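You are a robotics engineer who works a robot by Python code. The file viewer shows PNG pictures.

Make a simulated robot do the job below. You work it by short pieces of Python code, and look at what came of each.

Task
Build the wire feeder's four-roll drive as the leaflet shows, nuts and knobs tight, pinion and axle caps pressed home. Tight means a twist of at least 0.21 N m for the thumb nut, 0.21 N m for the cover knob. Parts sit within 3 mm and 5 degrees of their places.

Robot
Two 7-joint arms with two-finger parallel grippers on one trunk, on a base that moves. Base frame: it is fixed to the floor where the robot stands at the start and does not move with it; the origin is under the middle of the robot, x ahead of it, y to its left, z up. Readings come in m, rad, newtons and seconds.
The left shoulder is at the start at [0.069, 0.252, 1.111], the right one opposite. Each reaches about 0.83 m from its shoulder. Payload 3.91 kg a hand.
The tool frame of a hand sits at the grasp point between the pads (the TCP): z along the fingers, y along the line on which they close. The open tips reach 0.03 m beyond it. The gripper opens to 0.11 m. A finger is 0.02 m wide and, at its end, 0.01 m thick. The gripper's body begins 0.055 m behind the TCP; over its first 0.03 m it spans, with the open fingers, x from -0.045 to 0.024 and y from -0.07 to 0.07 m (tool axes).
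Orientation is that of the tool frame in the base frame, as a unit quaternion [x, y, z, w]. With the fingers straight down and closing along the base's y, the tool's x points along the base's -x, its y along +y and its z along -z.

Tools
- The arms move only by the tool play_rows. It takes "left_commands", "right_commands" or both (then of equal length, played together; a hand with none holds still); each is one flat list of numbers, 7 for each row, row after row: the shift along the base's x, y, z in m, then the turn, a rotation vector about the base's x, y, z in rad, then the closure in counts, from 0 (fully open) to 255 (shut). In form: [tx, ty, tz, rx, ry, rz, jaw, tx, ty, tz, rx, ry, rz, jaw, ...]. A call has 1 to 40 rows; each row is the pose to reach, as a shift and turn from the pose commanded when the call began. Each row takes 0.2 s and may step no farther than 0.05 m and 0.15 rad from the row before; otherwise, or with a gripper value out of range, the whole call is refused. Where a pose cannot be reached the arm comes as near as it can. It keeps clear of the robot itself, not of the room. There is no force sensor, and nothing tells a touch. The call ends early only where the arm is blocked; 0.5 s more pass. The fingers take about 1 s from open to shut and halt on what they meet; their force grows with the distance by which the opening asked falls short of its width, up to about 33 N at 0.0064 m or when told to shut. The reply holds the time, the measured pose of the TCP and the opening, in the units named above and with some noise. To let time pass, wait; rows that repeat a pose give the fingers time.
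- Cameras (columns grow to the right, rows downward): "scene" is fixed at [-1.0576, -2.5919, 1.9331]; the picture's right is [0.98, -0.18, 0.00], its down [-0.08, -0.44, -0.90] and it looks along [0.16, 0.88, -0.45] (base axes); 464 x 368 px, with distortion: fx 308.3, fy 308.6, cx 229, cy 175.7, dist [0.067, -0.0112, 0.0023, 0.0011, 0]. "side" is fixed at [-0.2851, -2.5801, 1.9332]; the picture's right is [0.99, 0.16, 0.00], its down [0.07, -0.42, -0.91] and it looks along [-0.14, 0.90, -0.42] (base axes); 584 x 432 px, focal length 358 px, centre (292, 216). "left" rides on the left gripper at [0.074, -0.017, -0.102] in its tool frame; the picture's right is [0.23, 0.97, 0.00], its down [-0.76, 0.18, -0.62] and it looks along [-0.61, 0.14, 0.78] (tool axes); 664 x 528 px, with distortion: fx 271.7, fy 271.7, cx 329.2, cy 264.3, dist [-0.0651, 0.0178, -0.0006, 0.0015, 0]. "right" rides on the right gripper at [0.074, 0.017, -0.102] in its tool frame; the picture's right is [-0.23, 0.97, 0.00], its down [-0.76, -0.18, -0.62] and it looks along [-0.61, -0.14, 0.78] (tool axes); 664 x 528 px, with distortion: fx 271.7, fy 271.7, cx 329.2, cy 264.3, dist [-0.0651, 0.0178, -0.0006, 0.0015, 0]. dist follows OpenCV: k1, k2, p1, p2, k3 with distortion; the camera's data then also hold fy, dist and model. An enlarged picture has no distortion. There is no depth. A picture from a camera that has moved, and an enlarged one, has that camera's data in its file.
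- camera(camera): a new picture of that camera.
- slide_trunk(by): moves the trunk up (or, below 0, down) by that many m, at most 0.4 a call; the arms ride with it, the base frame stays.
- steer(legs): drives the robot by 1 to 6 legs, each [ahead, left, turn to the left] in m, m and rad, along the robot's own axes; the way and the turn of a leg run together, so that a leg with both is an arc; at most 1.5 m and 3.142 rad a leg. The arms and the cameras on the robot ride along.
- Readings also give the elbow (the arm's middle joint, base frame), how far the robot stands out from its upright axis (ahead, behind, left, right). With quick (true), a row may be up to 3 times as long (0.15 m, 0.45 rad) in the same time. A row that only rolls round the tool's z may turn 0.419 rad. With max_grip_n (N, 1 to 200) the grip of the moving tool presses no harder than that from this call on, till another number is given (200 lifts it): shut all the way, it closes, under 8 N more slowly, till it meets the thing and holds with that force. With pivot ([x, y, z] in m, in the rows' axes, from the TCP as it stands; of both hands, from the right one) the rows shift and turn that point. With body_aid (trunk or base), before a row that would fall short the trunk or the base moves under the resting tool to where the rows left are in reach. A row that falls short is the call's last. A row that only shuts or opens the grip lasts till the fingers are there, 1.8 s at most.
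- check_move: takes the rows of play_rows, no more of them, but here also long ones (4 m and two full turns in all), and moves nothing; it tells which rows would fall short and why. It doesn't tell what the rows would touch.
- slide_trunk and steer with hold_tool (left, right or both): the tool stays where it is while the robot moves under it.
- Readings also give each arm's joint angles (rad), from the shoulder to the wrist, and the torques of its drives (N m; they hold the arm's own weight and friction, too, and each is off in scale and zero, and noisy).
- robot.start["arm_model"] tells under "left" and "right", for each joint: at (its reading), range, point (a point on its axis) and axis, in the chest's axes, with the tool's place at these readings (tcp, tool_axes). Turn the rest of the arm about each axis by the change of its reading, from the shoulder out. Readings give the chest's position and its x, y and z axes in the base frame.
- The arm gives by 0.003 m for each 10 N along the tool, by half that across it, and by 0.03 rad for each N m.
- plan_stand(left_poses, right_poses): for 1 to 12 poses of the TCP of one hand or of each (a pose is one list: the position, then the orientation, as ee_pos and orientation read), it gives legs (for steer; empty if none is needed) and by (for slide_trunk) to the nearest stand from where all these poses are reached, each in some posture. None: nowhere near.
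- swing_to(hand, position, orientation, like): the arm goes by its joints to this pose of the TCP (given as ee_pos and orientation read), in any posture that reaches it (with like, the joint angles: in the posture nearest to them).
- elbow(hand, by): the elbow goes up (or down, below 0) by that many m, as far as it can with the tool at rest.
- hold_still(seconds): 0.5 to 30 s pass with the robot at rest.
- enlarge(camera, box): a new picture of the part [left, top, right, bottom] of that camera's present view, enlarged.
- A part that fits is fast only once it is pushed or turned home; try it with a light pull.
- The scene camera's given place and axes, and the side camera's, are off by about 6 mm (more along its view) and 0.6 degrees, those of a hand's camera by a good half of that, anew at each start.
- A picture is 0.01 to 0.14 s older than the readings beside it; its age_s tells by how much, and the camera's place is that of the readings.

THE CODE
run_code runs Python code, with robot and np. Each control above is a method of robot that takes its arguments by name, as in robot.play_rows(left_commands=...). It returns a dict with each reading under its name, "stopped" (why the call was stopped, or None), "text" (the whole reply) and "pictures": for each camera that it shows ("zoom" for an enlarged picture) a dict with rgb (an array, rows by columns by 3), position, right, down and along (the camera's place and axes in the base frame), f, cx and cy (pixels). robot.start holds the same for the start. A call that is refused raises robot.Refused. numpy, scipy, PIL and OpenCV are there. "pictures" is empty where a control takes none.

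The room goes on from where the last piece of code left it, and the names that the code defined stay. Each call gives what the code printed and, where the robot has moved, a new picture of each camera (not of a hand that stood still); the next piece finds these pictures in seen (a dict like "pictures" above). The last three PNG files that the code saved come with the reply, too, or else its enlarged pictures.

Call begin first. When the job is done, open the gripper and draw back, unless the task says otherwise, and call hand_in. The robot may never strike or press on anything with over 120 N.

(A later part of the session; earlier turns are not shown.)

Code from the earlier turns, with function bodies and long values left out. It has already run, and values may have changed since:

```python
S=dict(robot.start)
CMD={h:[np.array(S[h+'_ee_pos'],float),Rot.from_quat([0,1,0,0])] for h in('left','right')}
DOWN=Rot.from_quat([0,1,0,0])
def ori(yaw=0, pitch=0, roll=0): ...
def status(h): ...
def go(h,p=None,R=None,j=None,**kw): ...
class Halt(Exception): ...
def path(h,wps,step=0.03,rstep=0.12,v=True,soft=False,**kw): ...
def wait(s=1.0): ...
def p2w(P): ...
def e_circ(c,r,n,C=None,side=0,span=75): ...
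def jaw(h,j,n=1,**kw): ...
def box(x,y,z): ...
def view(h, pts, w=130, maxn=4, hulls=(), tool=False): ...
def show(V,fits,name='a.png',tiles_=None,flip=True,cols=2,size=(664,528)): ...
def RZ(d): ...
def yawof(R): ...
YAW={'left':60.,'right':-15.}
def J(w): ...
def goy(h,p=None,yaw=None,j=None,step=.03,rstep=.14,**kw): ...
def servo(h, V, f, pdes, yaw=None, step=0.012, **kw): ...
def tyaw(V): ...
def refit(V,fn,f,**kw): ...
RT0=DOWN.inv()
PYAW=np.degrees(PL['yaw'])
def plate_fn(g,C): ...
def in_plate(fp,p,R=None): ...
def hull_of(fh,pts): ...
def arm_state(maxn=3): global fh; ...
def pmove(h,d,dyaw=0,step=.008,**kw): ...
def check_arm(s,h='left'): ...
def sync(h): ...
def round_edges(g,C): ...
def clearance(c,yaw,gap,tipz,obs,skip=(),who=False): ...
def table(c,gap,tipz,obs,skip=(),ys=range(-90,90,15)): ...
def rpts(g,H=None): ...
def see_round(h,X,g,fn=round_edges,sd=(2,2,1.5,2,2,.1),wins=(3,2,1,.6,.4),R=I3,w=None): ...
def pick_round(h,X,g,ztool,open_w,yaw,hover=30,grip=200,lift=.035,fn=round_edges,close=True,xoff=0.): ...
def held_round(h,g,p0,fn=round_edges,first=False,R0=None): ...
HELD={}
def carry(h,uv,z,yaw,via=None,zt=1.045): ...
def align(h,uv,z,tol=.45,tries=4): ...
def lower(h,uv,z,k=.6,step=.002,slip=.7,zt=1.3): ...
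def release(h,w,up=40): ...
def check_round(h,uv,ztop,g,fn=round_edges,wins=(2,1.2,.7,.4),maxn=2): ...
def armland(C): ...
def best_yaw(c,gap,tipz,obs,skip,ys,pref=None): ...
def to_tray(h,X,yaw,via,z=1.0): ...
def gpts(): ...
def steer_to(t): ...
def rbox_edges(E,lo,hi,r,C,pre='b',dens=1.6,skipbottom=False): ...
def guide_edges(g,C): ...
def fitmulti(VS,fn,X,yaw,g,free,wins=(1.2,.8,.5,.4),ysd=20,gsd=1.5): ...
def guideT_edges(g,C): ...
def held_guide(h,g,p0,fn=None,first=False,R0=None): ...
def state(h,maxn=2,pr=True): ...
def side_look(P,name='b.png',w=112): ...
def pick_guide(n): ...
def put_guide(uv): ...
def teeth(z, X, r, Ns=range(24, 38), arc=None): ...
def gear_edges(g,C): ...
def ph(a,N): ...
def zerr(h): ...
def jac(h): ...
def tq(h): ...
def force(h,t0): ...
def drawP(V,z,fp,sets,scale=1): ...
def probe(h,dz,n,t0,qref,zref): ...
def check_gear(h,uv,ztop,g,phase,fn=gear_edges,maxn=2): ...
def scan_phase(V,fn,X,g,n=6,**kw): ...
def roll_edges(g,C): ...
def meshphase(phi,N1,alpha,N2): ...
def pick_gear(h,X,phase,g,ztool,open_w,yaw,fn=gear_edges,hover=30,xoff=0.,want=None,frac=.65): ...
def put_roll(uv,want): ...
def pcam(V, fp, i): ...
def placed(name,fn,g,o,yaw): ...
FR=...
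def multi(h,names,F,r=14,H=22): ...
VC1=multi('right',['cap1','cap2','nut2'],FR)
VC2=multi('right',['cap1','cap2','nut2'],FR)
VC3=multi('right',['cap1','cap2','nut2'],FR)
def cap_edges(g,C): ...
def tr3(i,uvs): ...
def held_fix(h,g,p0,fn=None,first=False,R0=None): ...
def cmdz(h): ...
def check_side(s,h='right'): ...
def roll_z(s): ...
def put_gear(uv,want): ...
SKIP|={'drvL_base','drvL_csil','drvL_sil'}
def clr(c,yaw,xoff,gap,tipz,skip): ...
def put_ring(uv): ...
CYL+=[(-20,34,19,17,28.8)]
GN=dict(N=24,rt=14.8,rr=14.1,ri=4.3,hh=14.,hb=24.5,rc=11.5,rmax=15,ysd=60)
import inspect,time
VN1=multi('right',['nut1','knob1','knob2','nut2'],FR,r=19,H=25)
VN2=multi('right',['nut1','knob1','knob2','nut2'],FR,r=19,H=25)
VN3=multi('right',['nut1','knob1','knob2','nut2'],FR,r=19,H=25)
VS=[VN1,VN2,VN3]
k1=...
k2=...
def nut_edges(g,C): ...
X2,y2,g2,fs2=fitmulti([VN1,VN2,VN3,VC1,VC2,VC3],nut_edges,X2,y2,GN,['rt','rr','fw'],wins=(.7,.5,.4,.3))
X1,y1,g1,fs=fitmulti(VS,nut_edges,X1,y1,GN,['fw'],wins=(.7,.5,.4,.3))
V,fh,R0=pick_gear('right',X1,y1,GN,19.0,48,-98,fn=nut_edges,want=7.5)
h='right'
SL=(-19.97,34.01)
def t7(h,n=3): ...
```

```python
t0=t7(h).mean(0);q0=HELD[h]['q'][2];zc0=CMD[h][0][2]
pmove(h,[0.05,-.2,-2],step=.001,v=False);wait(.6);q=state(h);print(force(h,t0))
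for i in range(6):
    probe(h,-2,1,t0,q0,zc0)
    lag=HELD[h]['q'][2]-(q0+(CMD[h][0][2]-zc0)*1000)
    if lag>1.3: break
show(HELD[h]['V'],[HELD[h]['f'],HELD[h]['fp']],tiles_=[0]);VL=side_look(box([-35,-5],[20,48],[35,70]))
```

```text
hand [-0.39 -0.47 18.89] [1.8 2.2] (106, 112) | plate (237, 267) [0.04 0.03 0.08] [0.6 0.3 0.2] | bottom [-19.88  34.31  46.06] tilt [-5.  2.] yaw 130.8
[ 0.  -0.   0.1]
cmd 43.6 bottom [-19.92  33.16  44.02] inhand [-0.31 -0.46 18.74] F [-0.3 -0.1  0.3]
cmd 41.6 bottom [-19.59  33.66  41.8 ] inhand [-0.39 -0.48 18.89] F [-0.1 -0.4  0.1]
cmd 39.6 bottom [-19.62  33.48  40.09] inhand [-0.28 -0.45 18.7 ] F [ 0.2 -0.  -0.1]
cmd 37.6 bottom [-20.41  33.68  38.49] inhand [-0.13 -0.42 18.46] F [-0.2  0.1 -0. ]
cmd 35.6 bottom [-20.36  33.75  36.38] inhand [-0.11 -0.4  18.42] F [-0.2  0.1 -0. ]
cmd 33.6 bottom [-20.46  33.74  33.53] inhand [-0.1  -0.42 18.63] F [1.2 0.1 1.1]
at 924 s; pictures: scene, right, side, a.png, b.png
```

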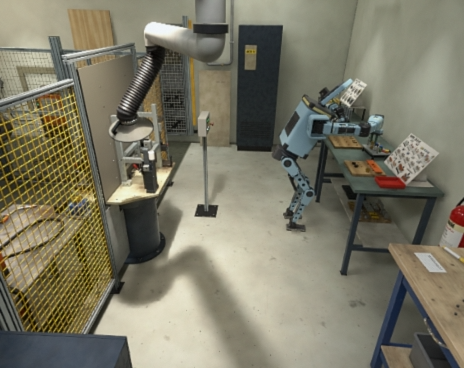

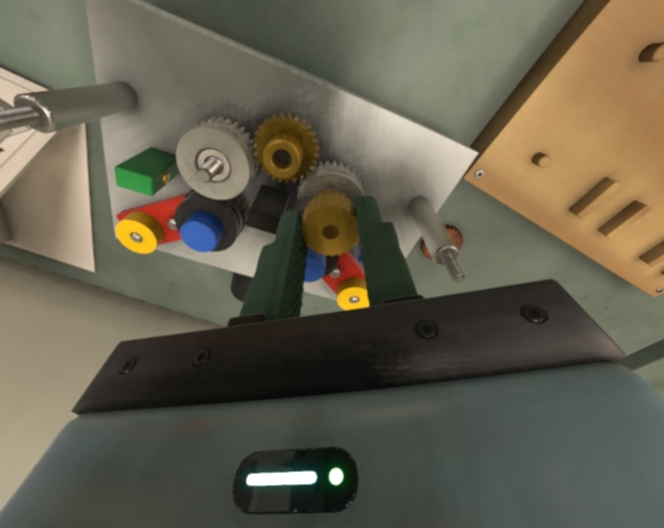

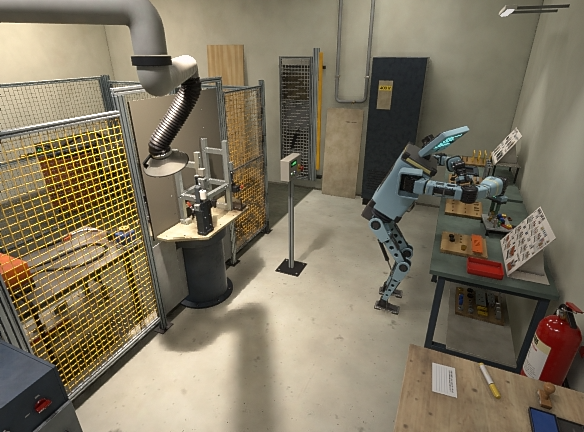

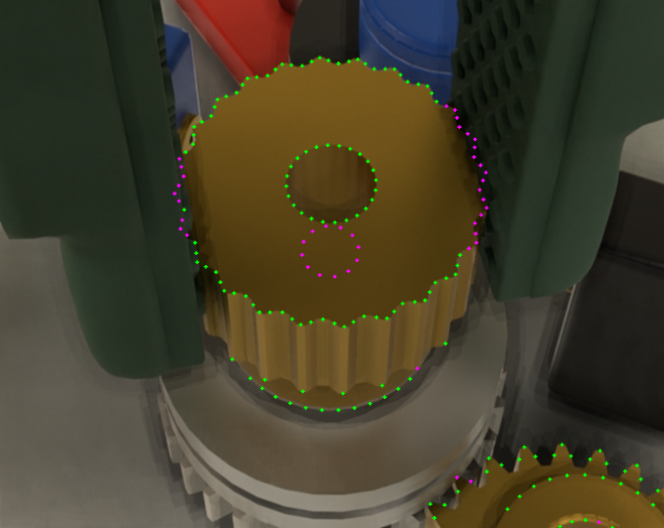

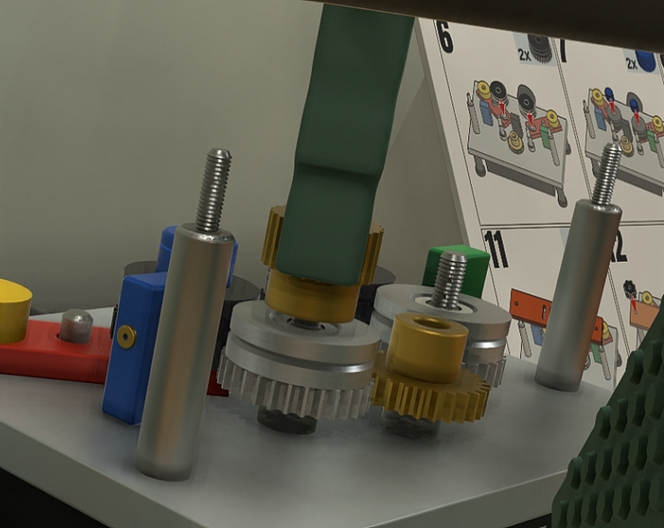

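```python
for i in range(4):
    probe(h,-1,1,t0,q0,zc0)
    if force(h,t0)[2]<-2.5 or force(h,t0)[2]>3.5: break
show(HELD[h]['V'],[HELD[h]['f'],HELD[h]['fp']],tiles_=[0]);VL=side_look(box([-35,-5],[20,48],[30,60]))
```

```text
cmd 32.6 bottom [-20.48  33.74  33.55] inhand [-0.09 -0.43 18.61] F [-0.   0.  -0.5]
cmd 31.6 bottom [-20.47  33.72  33.54] inhand [-0.09 -0.43 18.6 ] F [-0.1  0.2 -2.7]
at 926 s; pictures: scene, side, a.png, b.png
```

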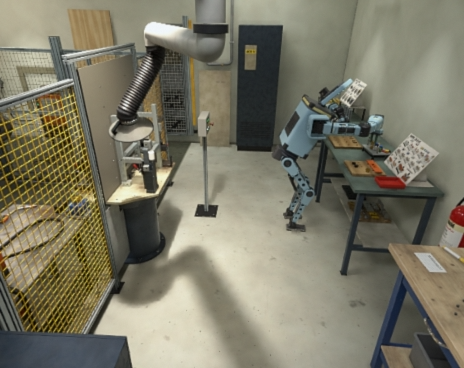

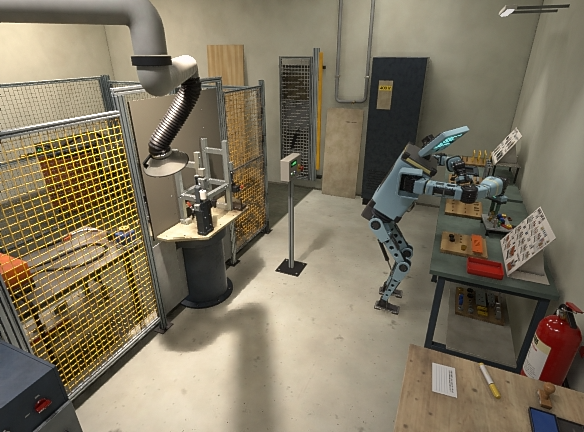

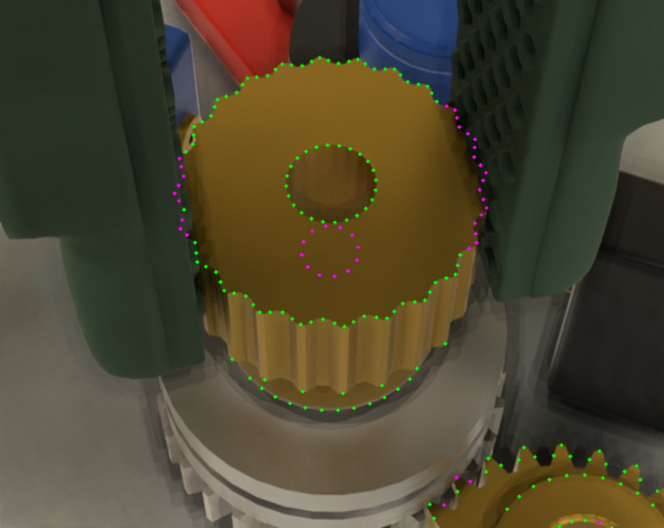

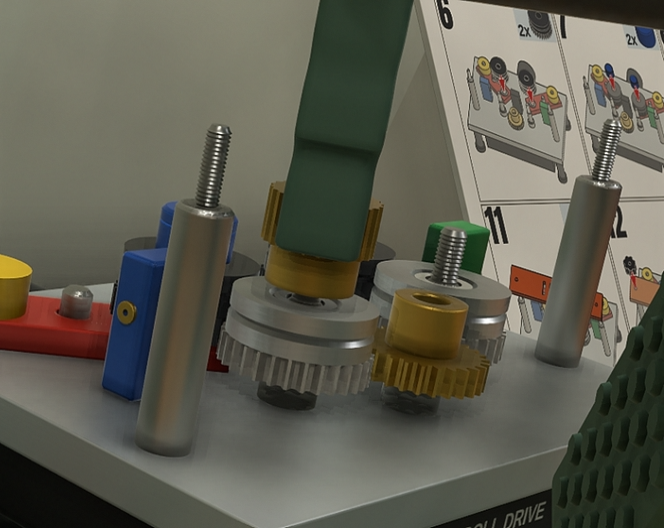

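```python
def twist(h,dy,dz=0.,off=(0,-.43),rstep=.12):
    p0,R=CMD[h];o=np.r_[off,0]/1000;ax=p0+R.apply(o);n=max(1,int(np.ceil(abs(np.radians(dy))/rstep)));y0=YAW[h]
    wps=[]
    for i in range(1,n+1):
        Ri=ori(y0+dy*i/n);wps.append((ax-Ri.apply(o)+[0,0,dz/1000*i/n],Ri,None))
    try: path(h,wps,rstep=rstep*1.05,v=False)
    except Halt:
        ym=yawof(CMD[h][1]*DOWN.inv());YAW[h]=min([ym+360*k for k in(-1,0,1)],key=lambda a:abs(a-y0-dy/2));raise
    YAW[h]=y0+dy
def look(h,t0,N=24):
    a=[tq(h)[6]];wait(.5);a.append(tq(h)[6]);wait(.5);a.append(tq(h)[6])
    try: q=state(h,pr=False);ok=''
    except AssertionError: q=HELD[h]['q'];ok='(poor)'
    H=HELD[h];pih=ph(yawof(RT0.inv()*H['f']['R']),N);H['R0']=RT0*RZ(yawof(RT0.inv()*H['f']['R']))
    print('yaw',round(YAW[h],1),'q7',round(S[h+'_joint angles'][6],2),'cmd',round(q0+(CMD[h][0][2]-zc0)*1000,1),'bottom',q.round(2),ok,H['fp']['n'],'hand',H['f']['p'].round(2),'ph',round(pih,2),H['f']['n'],'T7',np.round(a,2),'F',force(h,t0),'gap',S[h+'_finger_gap'])
    return np.mean(a)
for i in range(2):
    twist(h,-45,0);T=look(h,t0)
show(HELD[h]['V'],[HELD[h]['f'],HELD[h]['fp']],tiles_=[0]);VL=side_look(box([-35,-5],[20,48],[30,60]))
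```

```text
yaw -20 q7 -2.05 cmd 31.6 bottom [-20.49  34.17  33.53]  (215, 264) hand [-0.1  -0.41 18.6 ] ph 7.09 (108, 111) T7 [ 0.05 -0.01  0.01] F [ 2.3 -0.2 -3.1] gap 0.0279
yaw -65 q7 -1.26 cmd 31.6 bottom [-20.16  34.37  33.37]  (98, 107) hand [-0.14 -0.44 18.68] ph 7.02 (106, 108) T7 [0.1  0.03 0.02] F [ 2.7 -0.1 -3. ] gap 0.0279
at 931 s; pictures: scene, right, side, a.png, b.png
```

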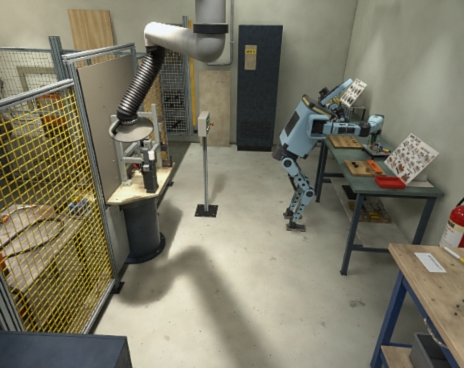

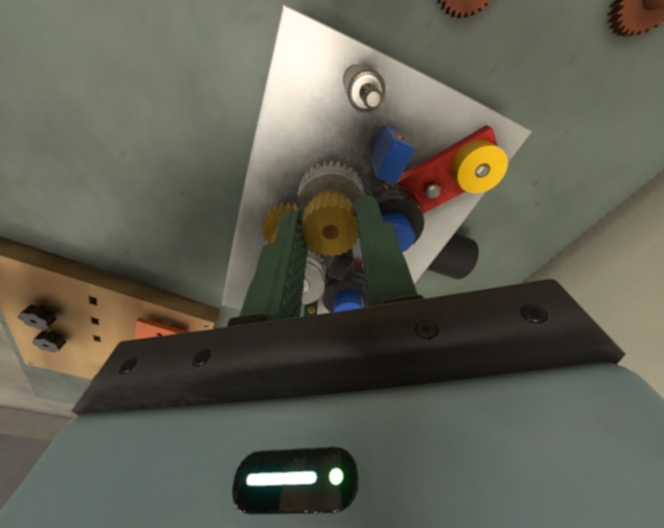

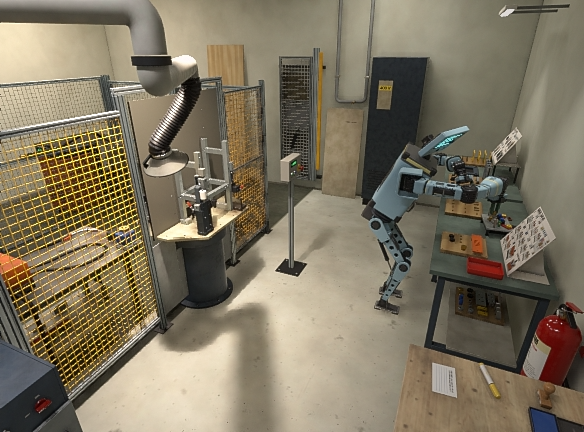

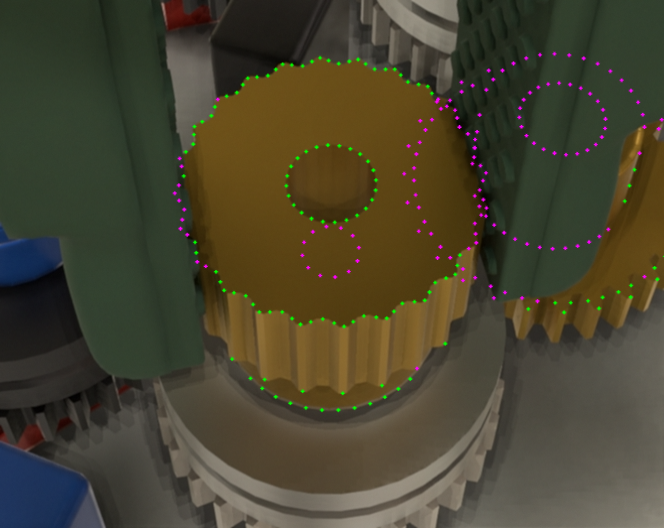

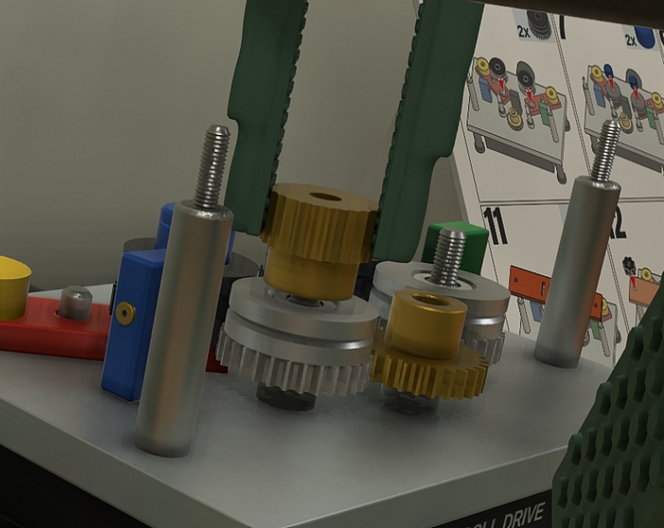

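```python
for i in range(5):
    twist(h,-45,-.15);T=look(h,t0)
    if T>.15: break
show(HELD[h]['V'],[HELD[h]['f'],HELD[h]['fp']],tiles_=[0]);VL=side_look(box([-35,-5],[20,48],[30,60]))
```

```text
yaw -110 q7 -0.48 cmd 31.4 bottom [-19.75  34.44  33.24]  (88, 142) hand [-0.16 -0.44 18.72] ph 7.0 (96, 100) T7 [ 0.03 -0.02  0.02] F [ 2.6 -0.3 -3.3] gap 0.0279
yaw -155 q7 0.31 cmd 31.3 bottom [-19.64  34.19  32.8 ]  (81, 129) hand [-0.24 -0.43 18.88] ph 7.04 (104, 107) T7 [0.03 0.06 0.02] F [-0.7 -0.4 -2.9] gap 0.0279
yaw -200 q7 1.09 cmd 31.1 bottom [-19.67  33.88  32.72]  (152, 191) hand [-0.27 -0.46 18.95] ph 6.97 (110, 112) T7 [ 0.06 -0.08 -0.09] F [-0.1 -0.1 -0.6] gap 0.0279
yaw -245 q7 1.88 cmd 31.0 bottom [-19.76  33.46  33.04]  (162, 206) hand [-0.14 -0.42 18.72] ph 6.92 (110, 113) T7 [0.01 0.03 0.02] F [-3.3  0.5 -2.6] gap 0.0279
yaw -290 q7 2.65 cmd 30.8 bottom [-20.22  33.6   32.34]  (173, 204) hand [-0.21 -0.42 18.81] ph 6.86 (107, 111) T7 [ 0.02 -0.1  -0.04] F [-0.4  0.4 -0.6] gap 0.0279
at 945 s; pictures: scene, right, side, a.png, b.png
```

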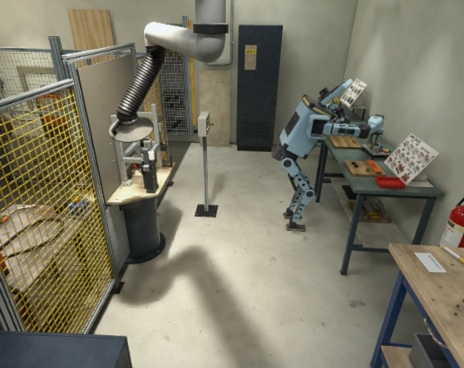

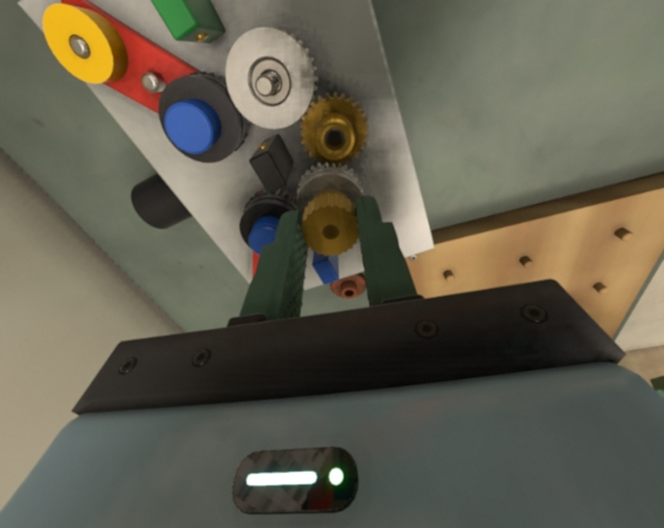

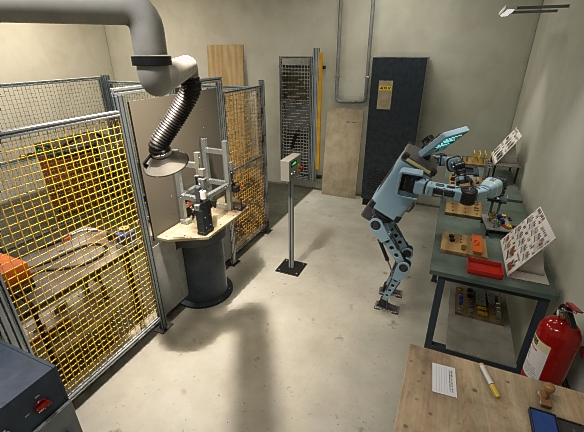

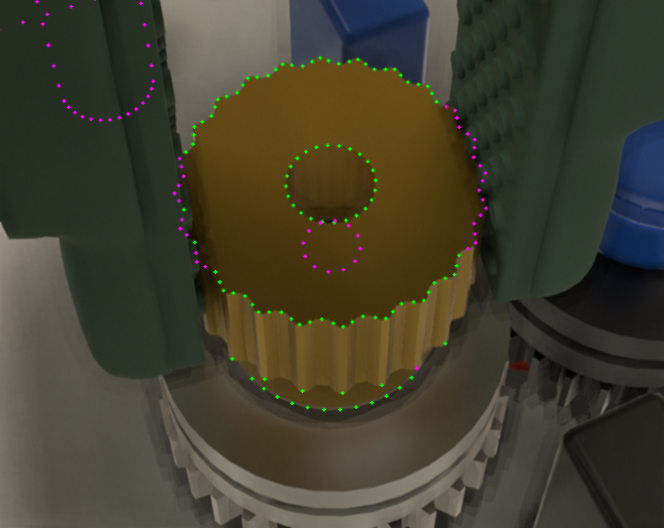

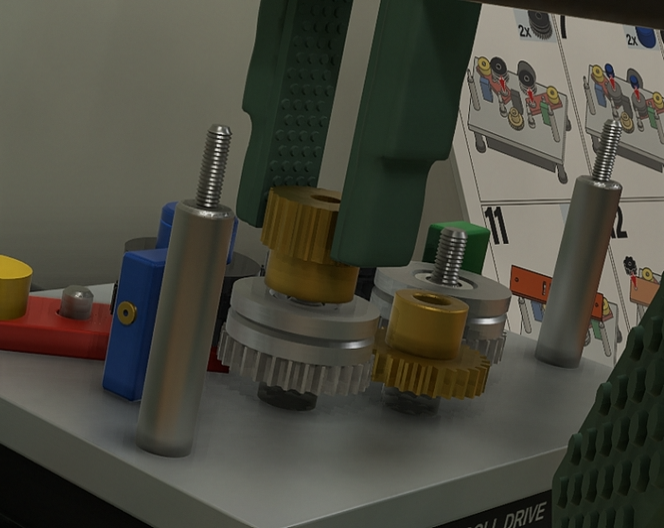

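```python
def regrip(h,uv,g,fn,yaw,ztool,w,pre,want=7.5,up=16,xoff=0.,pose=True):
    global t0,q0,zc0
    H=HELD[h];N=g['N'];zb=H['q'][2]
    ph_w=yawof(CMD[h][1]*H['f']['R'])
    lag=max(0,zb-(q0+(CMD[h][0][2]-zc0)*1000));pmove(h,[0,0,lag*.8],v=False)
    jaw(h,J(w),2,v=False);wait(.5);pmove(h,[0,0,up],step=.008,v=False)
    goy(h,None,yaw,rstep=.3,v=False);wait(.7);sync(h)
    X=p2w([uv[0],uv[1],zb+H['H']]);X[:2]=(CMD[h][0])[:2]
    V,f=see_round(h,X,g,fn,sd=(2,2,1.5,2,2,60),R=RZ(ph_w),wins=(2,1.2,.8,.5,.3))
    if f['n'][0]<.8*f['n'][1]: f=scan_phase(V,fn,f['X'],g)
    dy=ph(f['yaw']-want-tyaw(V),N);print(' seen',f['p'].round(2),f['n'],'phase',round(ph(f['yaw'],N),2),'expected',round(ph(ph_w,N),2),'turn',round(dy,1));assert f['n'][0]>.7*f['n'][1] and f['n'][0]>40
    servo(h,V,f,[xoff,-.4,ztool+4],dy,v=False);wait(.7)
    V,f=see_round(h,f['X'],g,fn,sd=(2,2,1.5,2,2,20),R=RZ(f['yaw']),wins=(1.5,1,.7,.5,.3));assert f['n'][0]>.7*f['n'][1] and f['n'][0]>40
    servo(h,V,f,[xoff,-.4,ztool],step=.004,v=False);t0=t7(h,2).mean(0)
    jaw(h,255,v=False);wait(.5)
    H['R0']=RT0*RZ(yawof(RT0.inv()*f['R'])-0);H['f']=dict(H['f'],p=np.array([xoff,-.4,ztool]))
    q=state(h,pr=False);q0=q[2];zc0=CMD[h][0][2];print(' regripped',H['f']['p'].round(2),'bottom',q.round(2),'gap',S[h+'_finger_gap'],'F',force(h,t0))
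import functools
# rows that only roll may be 0.419 rad; keep within the ordinary limit anyway
_rg=inspect.getsource(regrip).replace("rstep=.3","rstep=.14");exec(_rg)
regrip(h,SL,GN,nut_edges,22,19.3,38,0)
for i in range(4):
    twist(h,-78,-.27-(.5 if i==0 else 0));T=look(h,t0)
    if T>.12: break
show(HELD[h]['V'],[HELD[h]['f'],HELD[h]['fp']],tiles_=[0]);VL=side_look(box([-35,-5],[20,48],[30,60]))
```

```text
seen [-0.13 -0.74 34.28] (138, 139) phase 2.15 expected 1.86 turn 2.7
 regripped [ 0.25 -0.42 19.49] bottom [-20.47  33.73  32.47] gap 0.0285 F [ 0.5 -0.6  0.1]
yaw -53.4 q7 -1.47 cmd 31.7 bottom [-20.31  34.37  32.49]  (115, 128) hand [ 0.24 -0.42 19.53] ph 7.12 (113, 115) T7 [ 0.02 -0.03 -0.03] F [-0.2  0.5 -0.5] gap 0.0285
yaw -131.4 q7 -0.11 cmd 31.4 bottom [-19.69  34.44  32.14]  (92, 136) hand [ 0.14 -0.45 19.73] ph 7.16 (109, 114) T7 [ 0.1  -0.05  0.02] F [-0.3 -2.2  0.5] gap 0.0285
yaw -209.4 q7 1.26 cmd 31.2 bottom [-19.89  33.8   31.3 ]  (149, 189) hand [ 0.08 -0.49 19.85] ph 7.19 (113, 116) T7 [ 0.02 -0.03  0.  ] F [-0.5 -2.2 -0.5] gap 0.0285
yaw -287.4 q7 2.62 cmd 30.9 bottom [-20.16  33.59  31.31]  (176, 205) hand [ 0.13 -0.46 19.73] ph 7.15 (113, 115) T7 [ 0.01 -0.04  0.03] F [-3.3 -0.5 -1.3] gap 0.0285
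at 976 s; pictures: scene, side, a.png, b.png
```

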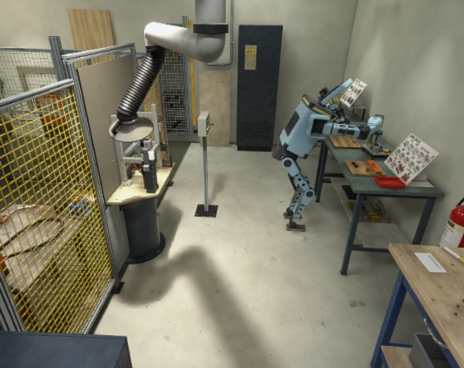

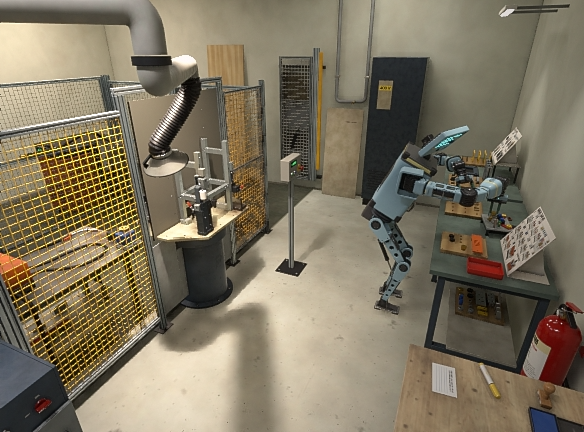

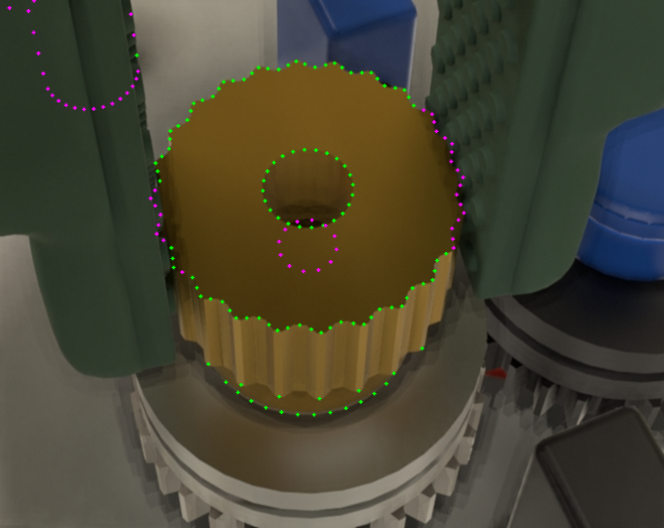

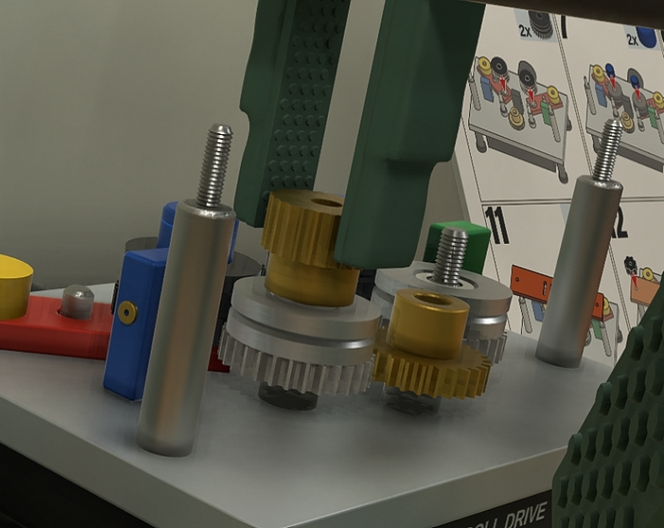

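```python
regrip(h,SL,GN,nut_edges,22,19.0,38,0)
for i in range(7):
    twist(h,-44,-.15-(.5 if i==0 else 0));T=look(h,t0)
    if T>.10: break
show(HELD[h]['V'],[HELD[h]['f'],HELD[h]['fp']],tiles_=[0]);VL=side_look(box([-35,-5],[20,48],[30,60]))
```

```text
seen [-0.47 -0.21 35.28] (137, 137) phase 4.69 expected 4.74 turn 5.3
 regripped [-0.02 -0.41 18.43] bottom [-20.41  33.72  31.34] gap 0.0276 F [0.  0.3 0.1]
yaw -16.9 q7 -2.11 cmd 30.7 bottom [-20.46  34.16  31.27]  (215, 258) hand [-0.03 -0.39 18.44] ph 7.33 (108, 110) T7 [0.09 0.01 0.01] F [ 2.7  0.3 -2.2] gap 0.0276
yaw -60.9 q7 -1.34 cmd 30.5 bottom [-20.27  34.75  31.95]  (77, 119) hand [-0.08 -0.41 18.56] ph 7.3 (108, 108) T7 [-0.05 -0.03 -0.05] F [-0.3  0.5 -1.8] gap 0.0276
yaw -104.9 q7 -0.58 cmd 30.4 bottom [-19.94  34.38  30.75]  (117, 146) hand [-0.13 -0.44 18.63] ph 7.28 (93, 96) T7 [ 0.05  0.13 -0.17] F [ 1.8  0.9 -2.4] gap 0.0276
yaw -148.9 q7 0.19 cmd 30.2 bottom [-19.6   34.16  30.57]  (95, 131) hand [-0.16 -0.44 18.71] ph 7.25 (105, 105) T7 [ 0.05 -0.05 -0.06] F [-1.7 -1.9 -0.4] gap 0.0276
yaw -192.9 q7 0.96 cmd 30.1 bottom [-19.67  33.88  30.32]  (136, 201) hand [-0.21 -0.46 18.82] ph 7.23 (107, 109) T7 [ 0.05 -0.02  0.07] F [-0.5  0.6  0.7] gap 0.0276
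yaw -236.9 q7 1.73 cmd 29.9 bottom [-19.72  33.57  30.81]  (153, 198) hand [-0.11 -0.42 18.63] ph 7.23 (109, 110) T7 [ 0.06 -0.08 -0.12] F [-1.   0.8  0.1] gap 0.0276
yaw -280.9 q7 2.49 cmd 29.8 bottom [-20.14  33.61  30.08]  (177, 215) hand [-0.17 -0.44 18.71] ph 7.19 (106, 108) T7 [ 0.    0.   -0.14] F [-0.8  1.1  0.7] gap 0.0276
at 1011 s; pictures: scene, right, side, a.png, b.png
```

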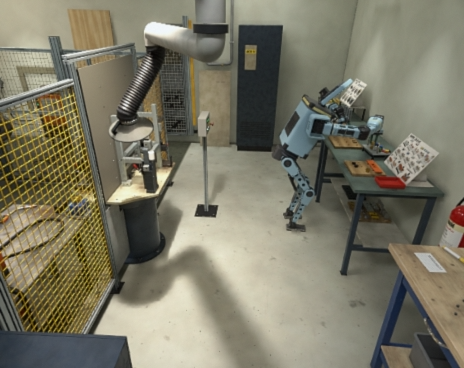

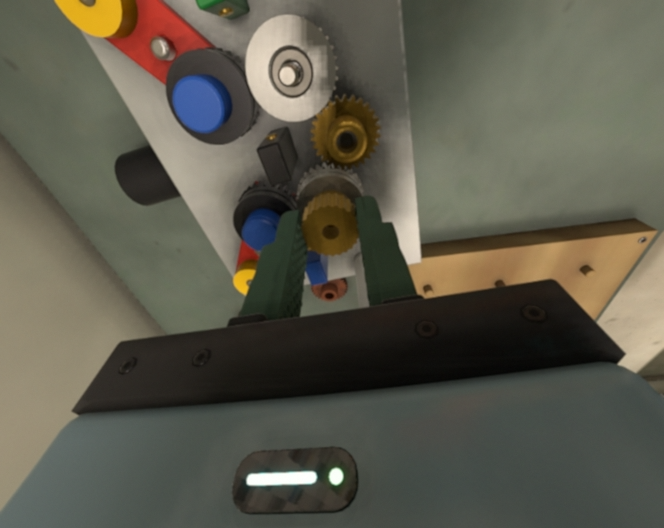

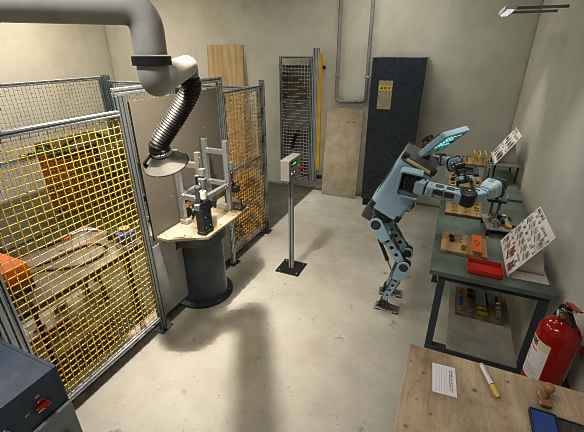

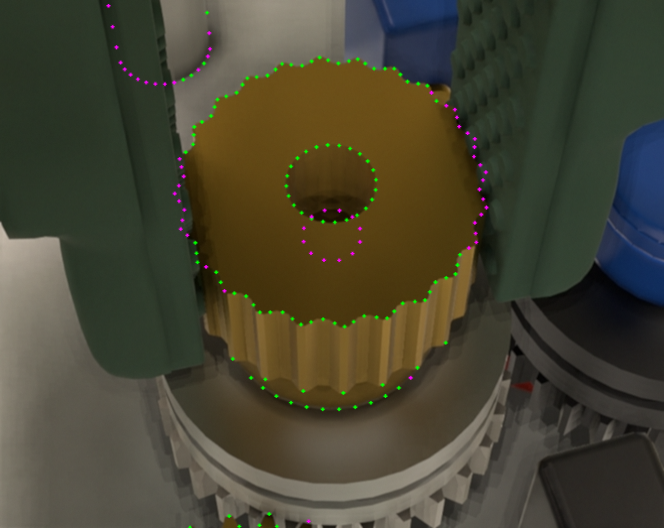

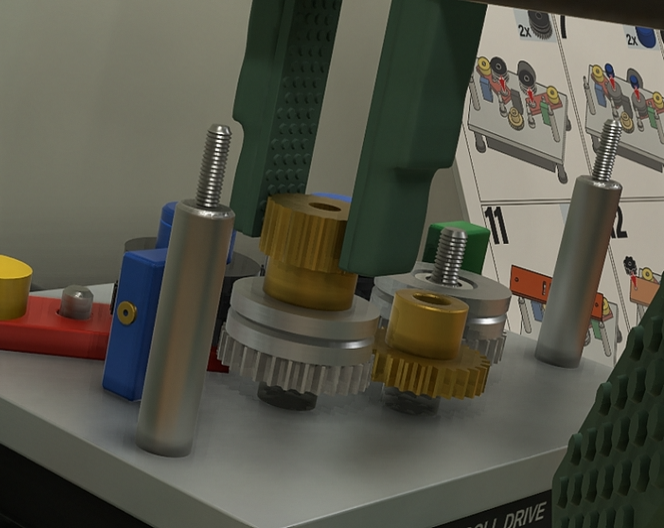

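```python
regrip(h,SL,GN,nut_edges,22,18.8,38,0)
def pih(h,N=24): return ph(yawof(RT0.inv()*HELD[h]['f']['R']),N)
p_=pih(h)
for i in range(12):
    twist(h,-26,-.09-(.5 if i==0 else 0));T=look(h,t0)
    if T>.12 or abs(pih(h)-p_)>.8: break
    p_=pih(h)
show(HELD[h]['V'],[HELD[h]['f'],HELD[h]['fp']],tiles_=[0]);VL=side_look(box([-35,-5],[20,48],[30,60]))
```

```text
seen [-0.34 -0.69 34.55] (136, 139) phase -3.57 expected -3.72 turn -3.2
 regripped [ 0.24 -0.42 18.99] bottom [-20.39  33.79  30.22] gap 0.0278 F [ 1.3 -1.8 -0.1]
yaw -7.0 q7 -2.28 cmd 29.6 bottom [-20.41  34.05  30.2 ]  (224, 262) hand [ 0.24 -0.39 18.94] ph 7.08 (107, 110) T7 [ 0.03 -0.01 -0.03] F [ 2.9 -2.1 -1.7] gap 0.0278
yaw -33.0 q7 -1.82 cmd 29.5 bottom [-20.35  34.28  30.31]  (179, 235) hand [ 0.23 -0.39 18.98] ph 7.09 (108, 111) T7 [ 0.08 -0.05  0.05] F [ 3.  -2.3  0.3] gap 0.0278
yaw -59.0 q7 -1.37 cmd 29.5 bottom [-20.15  34.28  30.11]  (90, 102) hand [ 0.17 -0.42 19.12] ph 6.95 (105, 112) T7 [0.07 0.06 0.01] F [ 3.4 -2.  -1.3] gap 0.0278
yaw -85.0 q7 -0.92 cmd 29.4 bottom [-20.06  33.95  29.46]  (71, 102) hand [-0.02 -0.46 19.45] ph 6.99 (108, 108) T7 [0.1  0.13 0.06] F [ 3.2 -1.9 -1.7] gap 0.0278
yaw -111.0 q7 -0.46 cmd 29.3 bottom [-19.99  34.02  29.61]  (101, 148) hand [-0.09 -0.51 19.54] ph 6.94 (99, 102) T7 [0.17 0.13 0.08] F [ 3.1 -1.9 -1.4] gap 0.0278
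at 1037 s; pictures: scene, right, side, a.png, b.png
```

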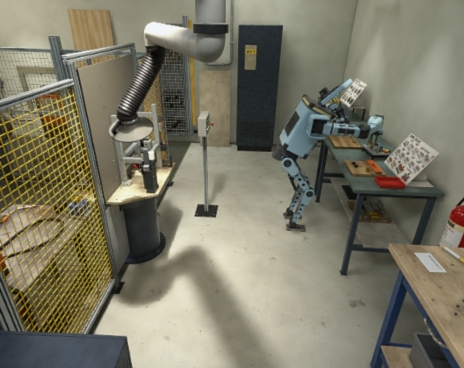

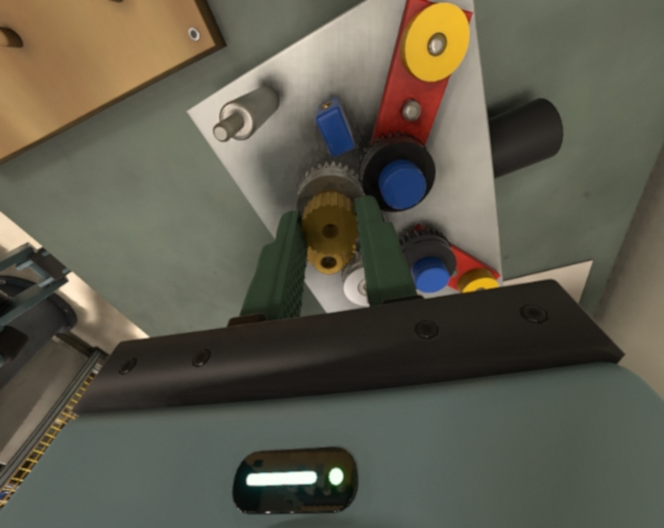

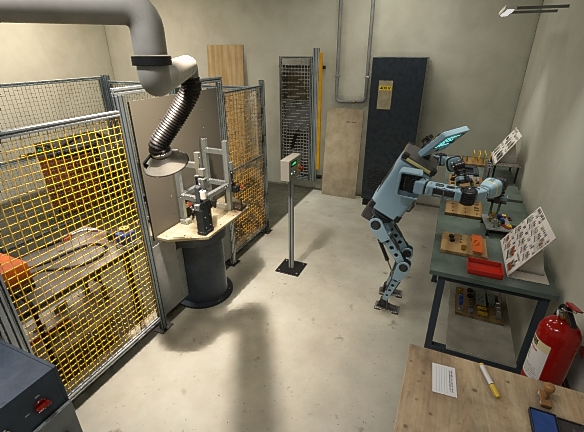

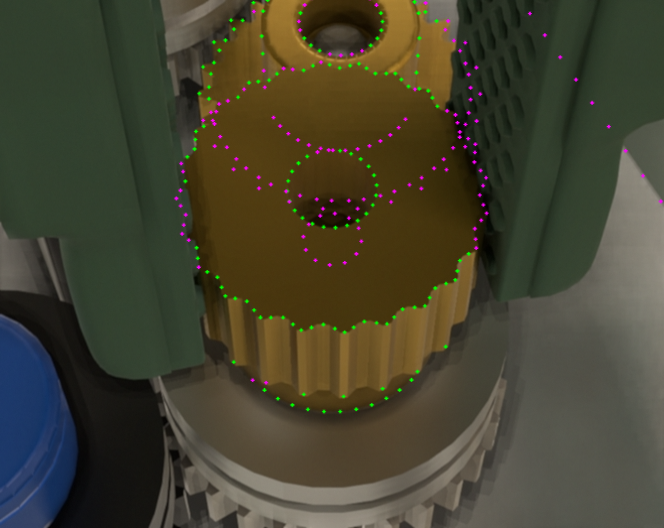

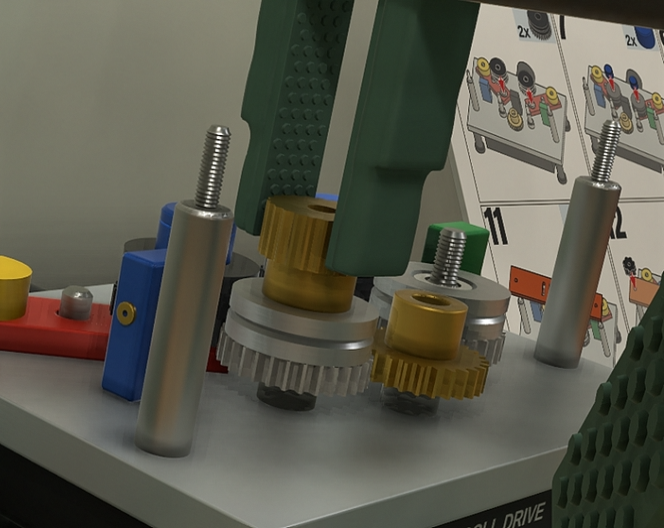

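```python
p_=pih(h)
for i in range(8):
    twist(h,-10,-.03,rstep=.06);T=look(h,t0)
    if T>.36 or abs(pih(h)-p_)>1.5: break
    p_=pih(h)
show(HELD[h]['V'],[HELD[h]['f'],HELD[h]['fp']],tiles_=[0]);VL=side_look(box([-35,-5],[20,48],[30,60]))
```

```text
yaw -121.0 q7 -0.29 cmd 29.2 bottom [-20.03  34.14  29.82]  (91, 149) hand [-0.08 -0.49 19.52] ph 7.0 (100, 105) T7 [ 0.22  0.1  -0.06] F [ 2.9 -2.2 -0.8] gap 0.0278
yaw -131.0 q7 -0.12 cmd 29.2 bottom [-19.91  34.05  29.81]  (103, 138) hand [-0.09 -0.49 19.54] ph 7.01 (99, 106) T7 [0.27 0.14 0.06] F [ 3.  -2.2 -1.3] gap 0.0278
yaw -141.0 q7 0.05 cmd 29.2 bottom [-19.9   33.96  29.28]  (105, 145) hand [-0.02 -0.48 19.44] ph 7.05 (103, 106) T7 [0.32 0.13 0.11] F [ 3.1 -2.2 -1. ] gap 0.0278
yaw -151.0 q7 0.23 cmd 29.2 bottom [-19.96  33.93  29.27]  (97, 129) hand [-0.09 -0.5  19.57] ph 7.02 (104, 110) T7 [0.31 0.17 0.11] F [ 2.7 -1.6 -1.2] gap 0.0278
yaw -161.0 q7 0.4 cmd 29.1 bottom [-19.78  34.08  29.43]  (98, 148) hand [ 0.02 -0.47 19.37] ph 7.02 (101, 110) T7 [0.38 0.21 0.09] F [ 3.  -1.6 -1.4] gap 0.0278
yaw -171.0 q7 0.57 cmd 29.1 bottom [-19.58  33.96  29.61]  (118, 161) hand [ 0.11 -0.46 19.21] ph 6.98 (103, 111) T7 [0.39 0.24 0.15] F [ 2.5 -1.6 -1. ] gap 0.0278
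yaw -181.0 q7 0.75 cmd 29.1 bottom [-19.62  33.95  29.67]  (122, 173) hand [ 0.06 -0.48 19.29] ph 7.01 (109, 111) T7 [0.53 0.28 0.19] F [ 3.1 -1.6 -1.6] gap 0.0278
yaw -191.0 q7 0.93 cmd 29.0 bottom [-19.7   33.95  29.47]  (147, 204) hand [ 0.06 -0.49 19.28] ph 7.0 (106, 108) T7 [0.53 0.26 0.11] F [ 2.4 -2.1 -1.9] gap 0.0278
at 1053 s; pictures: scene, right, side, a.png, b.png
```

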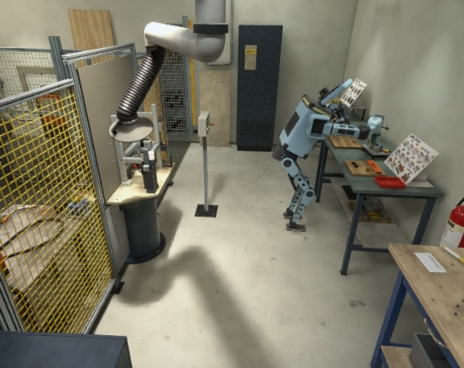

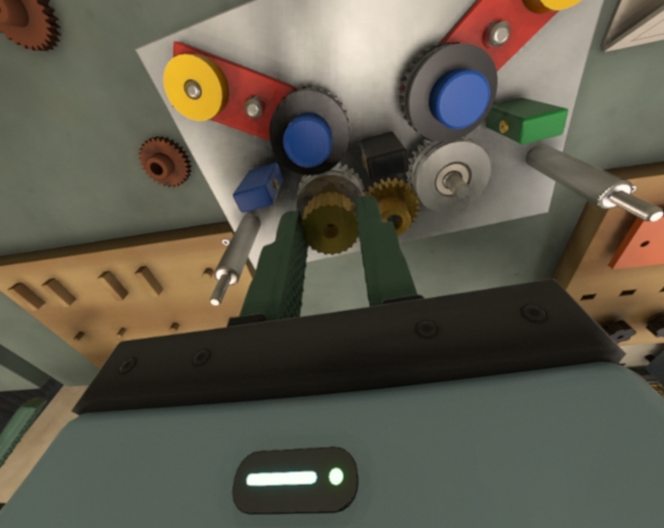

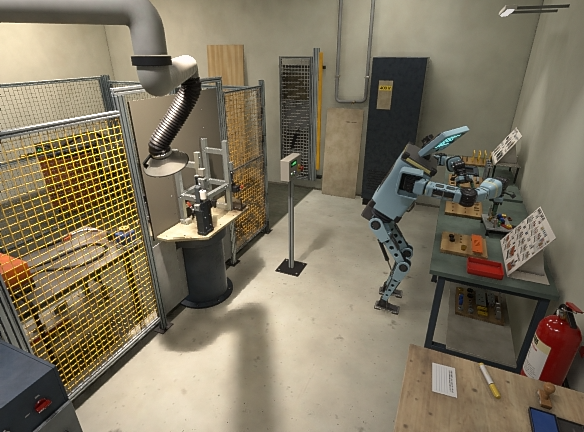

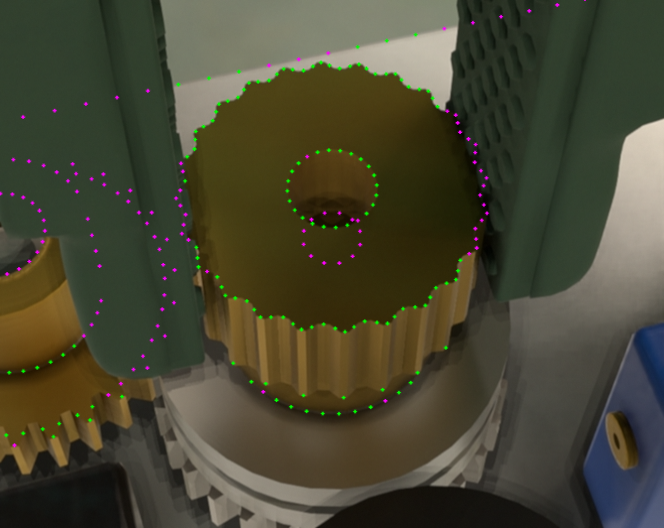

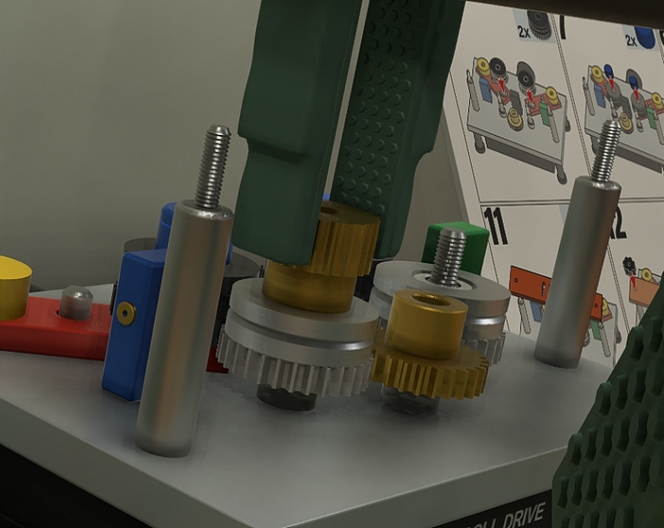

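```python
pmove(h,[0,0,.5],v=False);jaw(h,J(36),2,v=False);wait(.5);pmove(h,[0,0,30],step=.008,v=False)
goy(h,None,-10,v=False);wait(.8);sync(h)
SKIP|={'drvL_top'};CYL.append((-20,34,14.5,29,54))
ph1=None
V=view(h,np.zeros((0,3)),tool=True,maxn=0);X=p2w([SL[0],SL[1],54.3]);V,f=see_round(h,X,GN,nut_edges);f=scan_phase(V,nut_edges,f['X'],GN)
V,f,fp=check_gear(h,SL,54.3,GN,f['yaw']-PYAW,fn=nut_edges);NUTL=(f['q'].copy(),f['ph'])
show(V,[f,fp]);VL=side_look(box([-35,-5],[20,48],[30,60]))
```

```text
top in plate [-20.31  33.98  54.7 ] phase 19.63 tilt [-1. -2.] (126, 127) plate (239, 296) [ 0.1  0.8 -0.  -1.   0.8  0.2]
at 1062 s; pictures: scene, right, side, a.png, b.png
```

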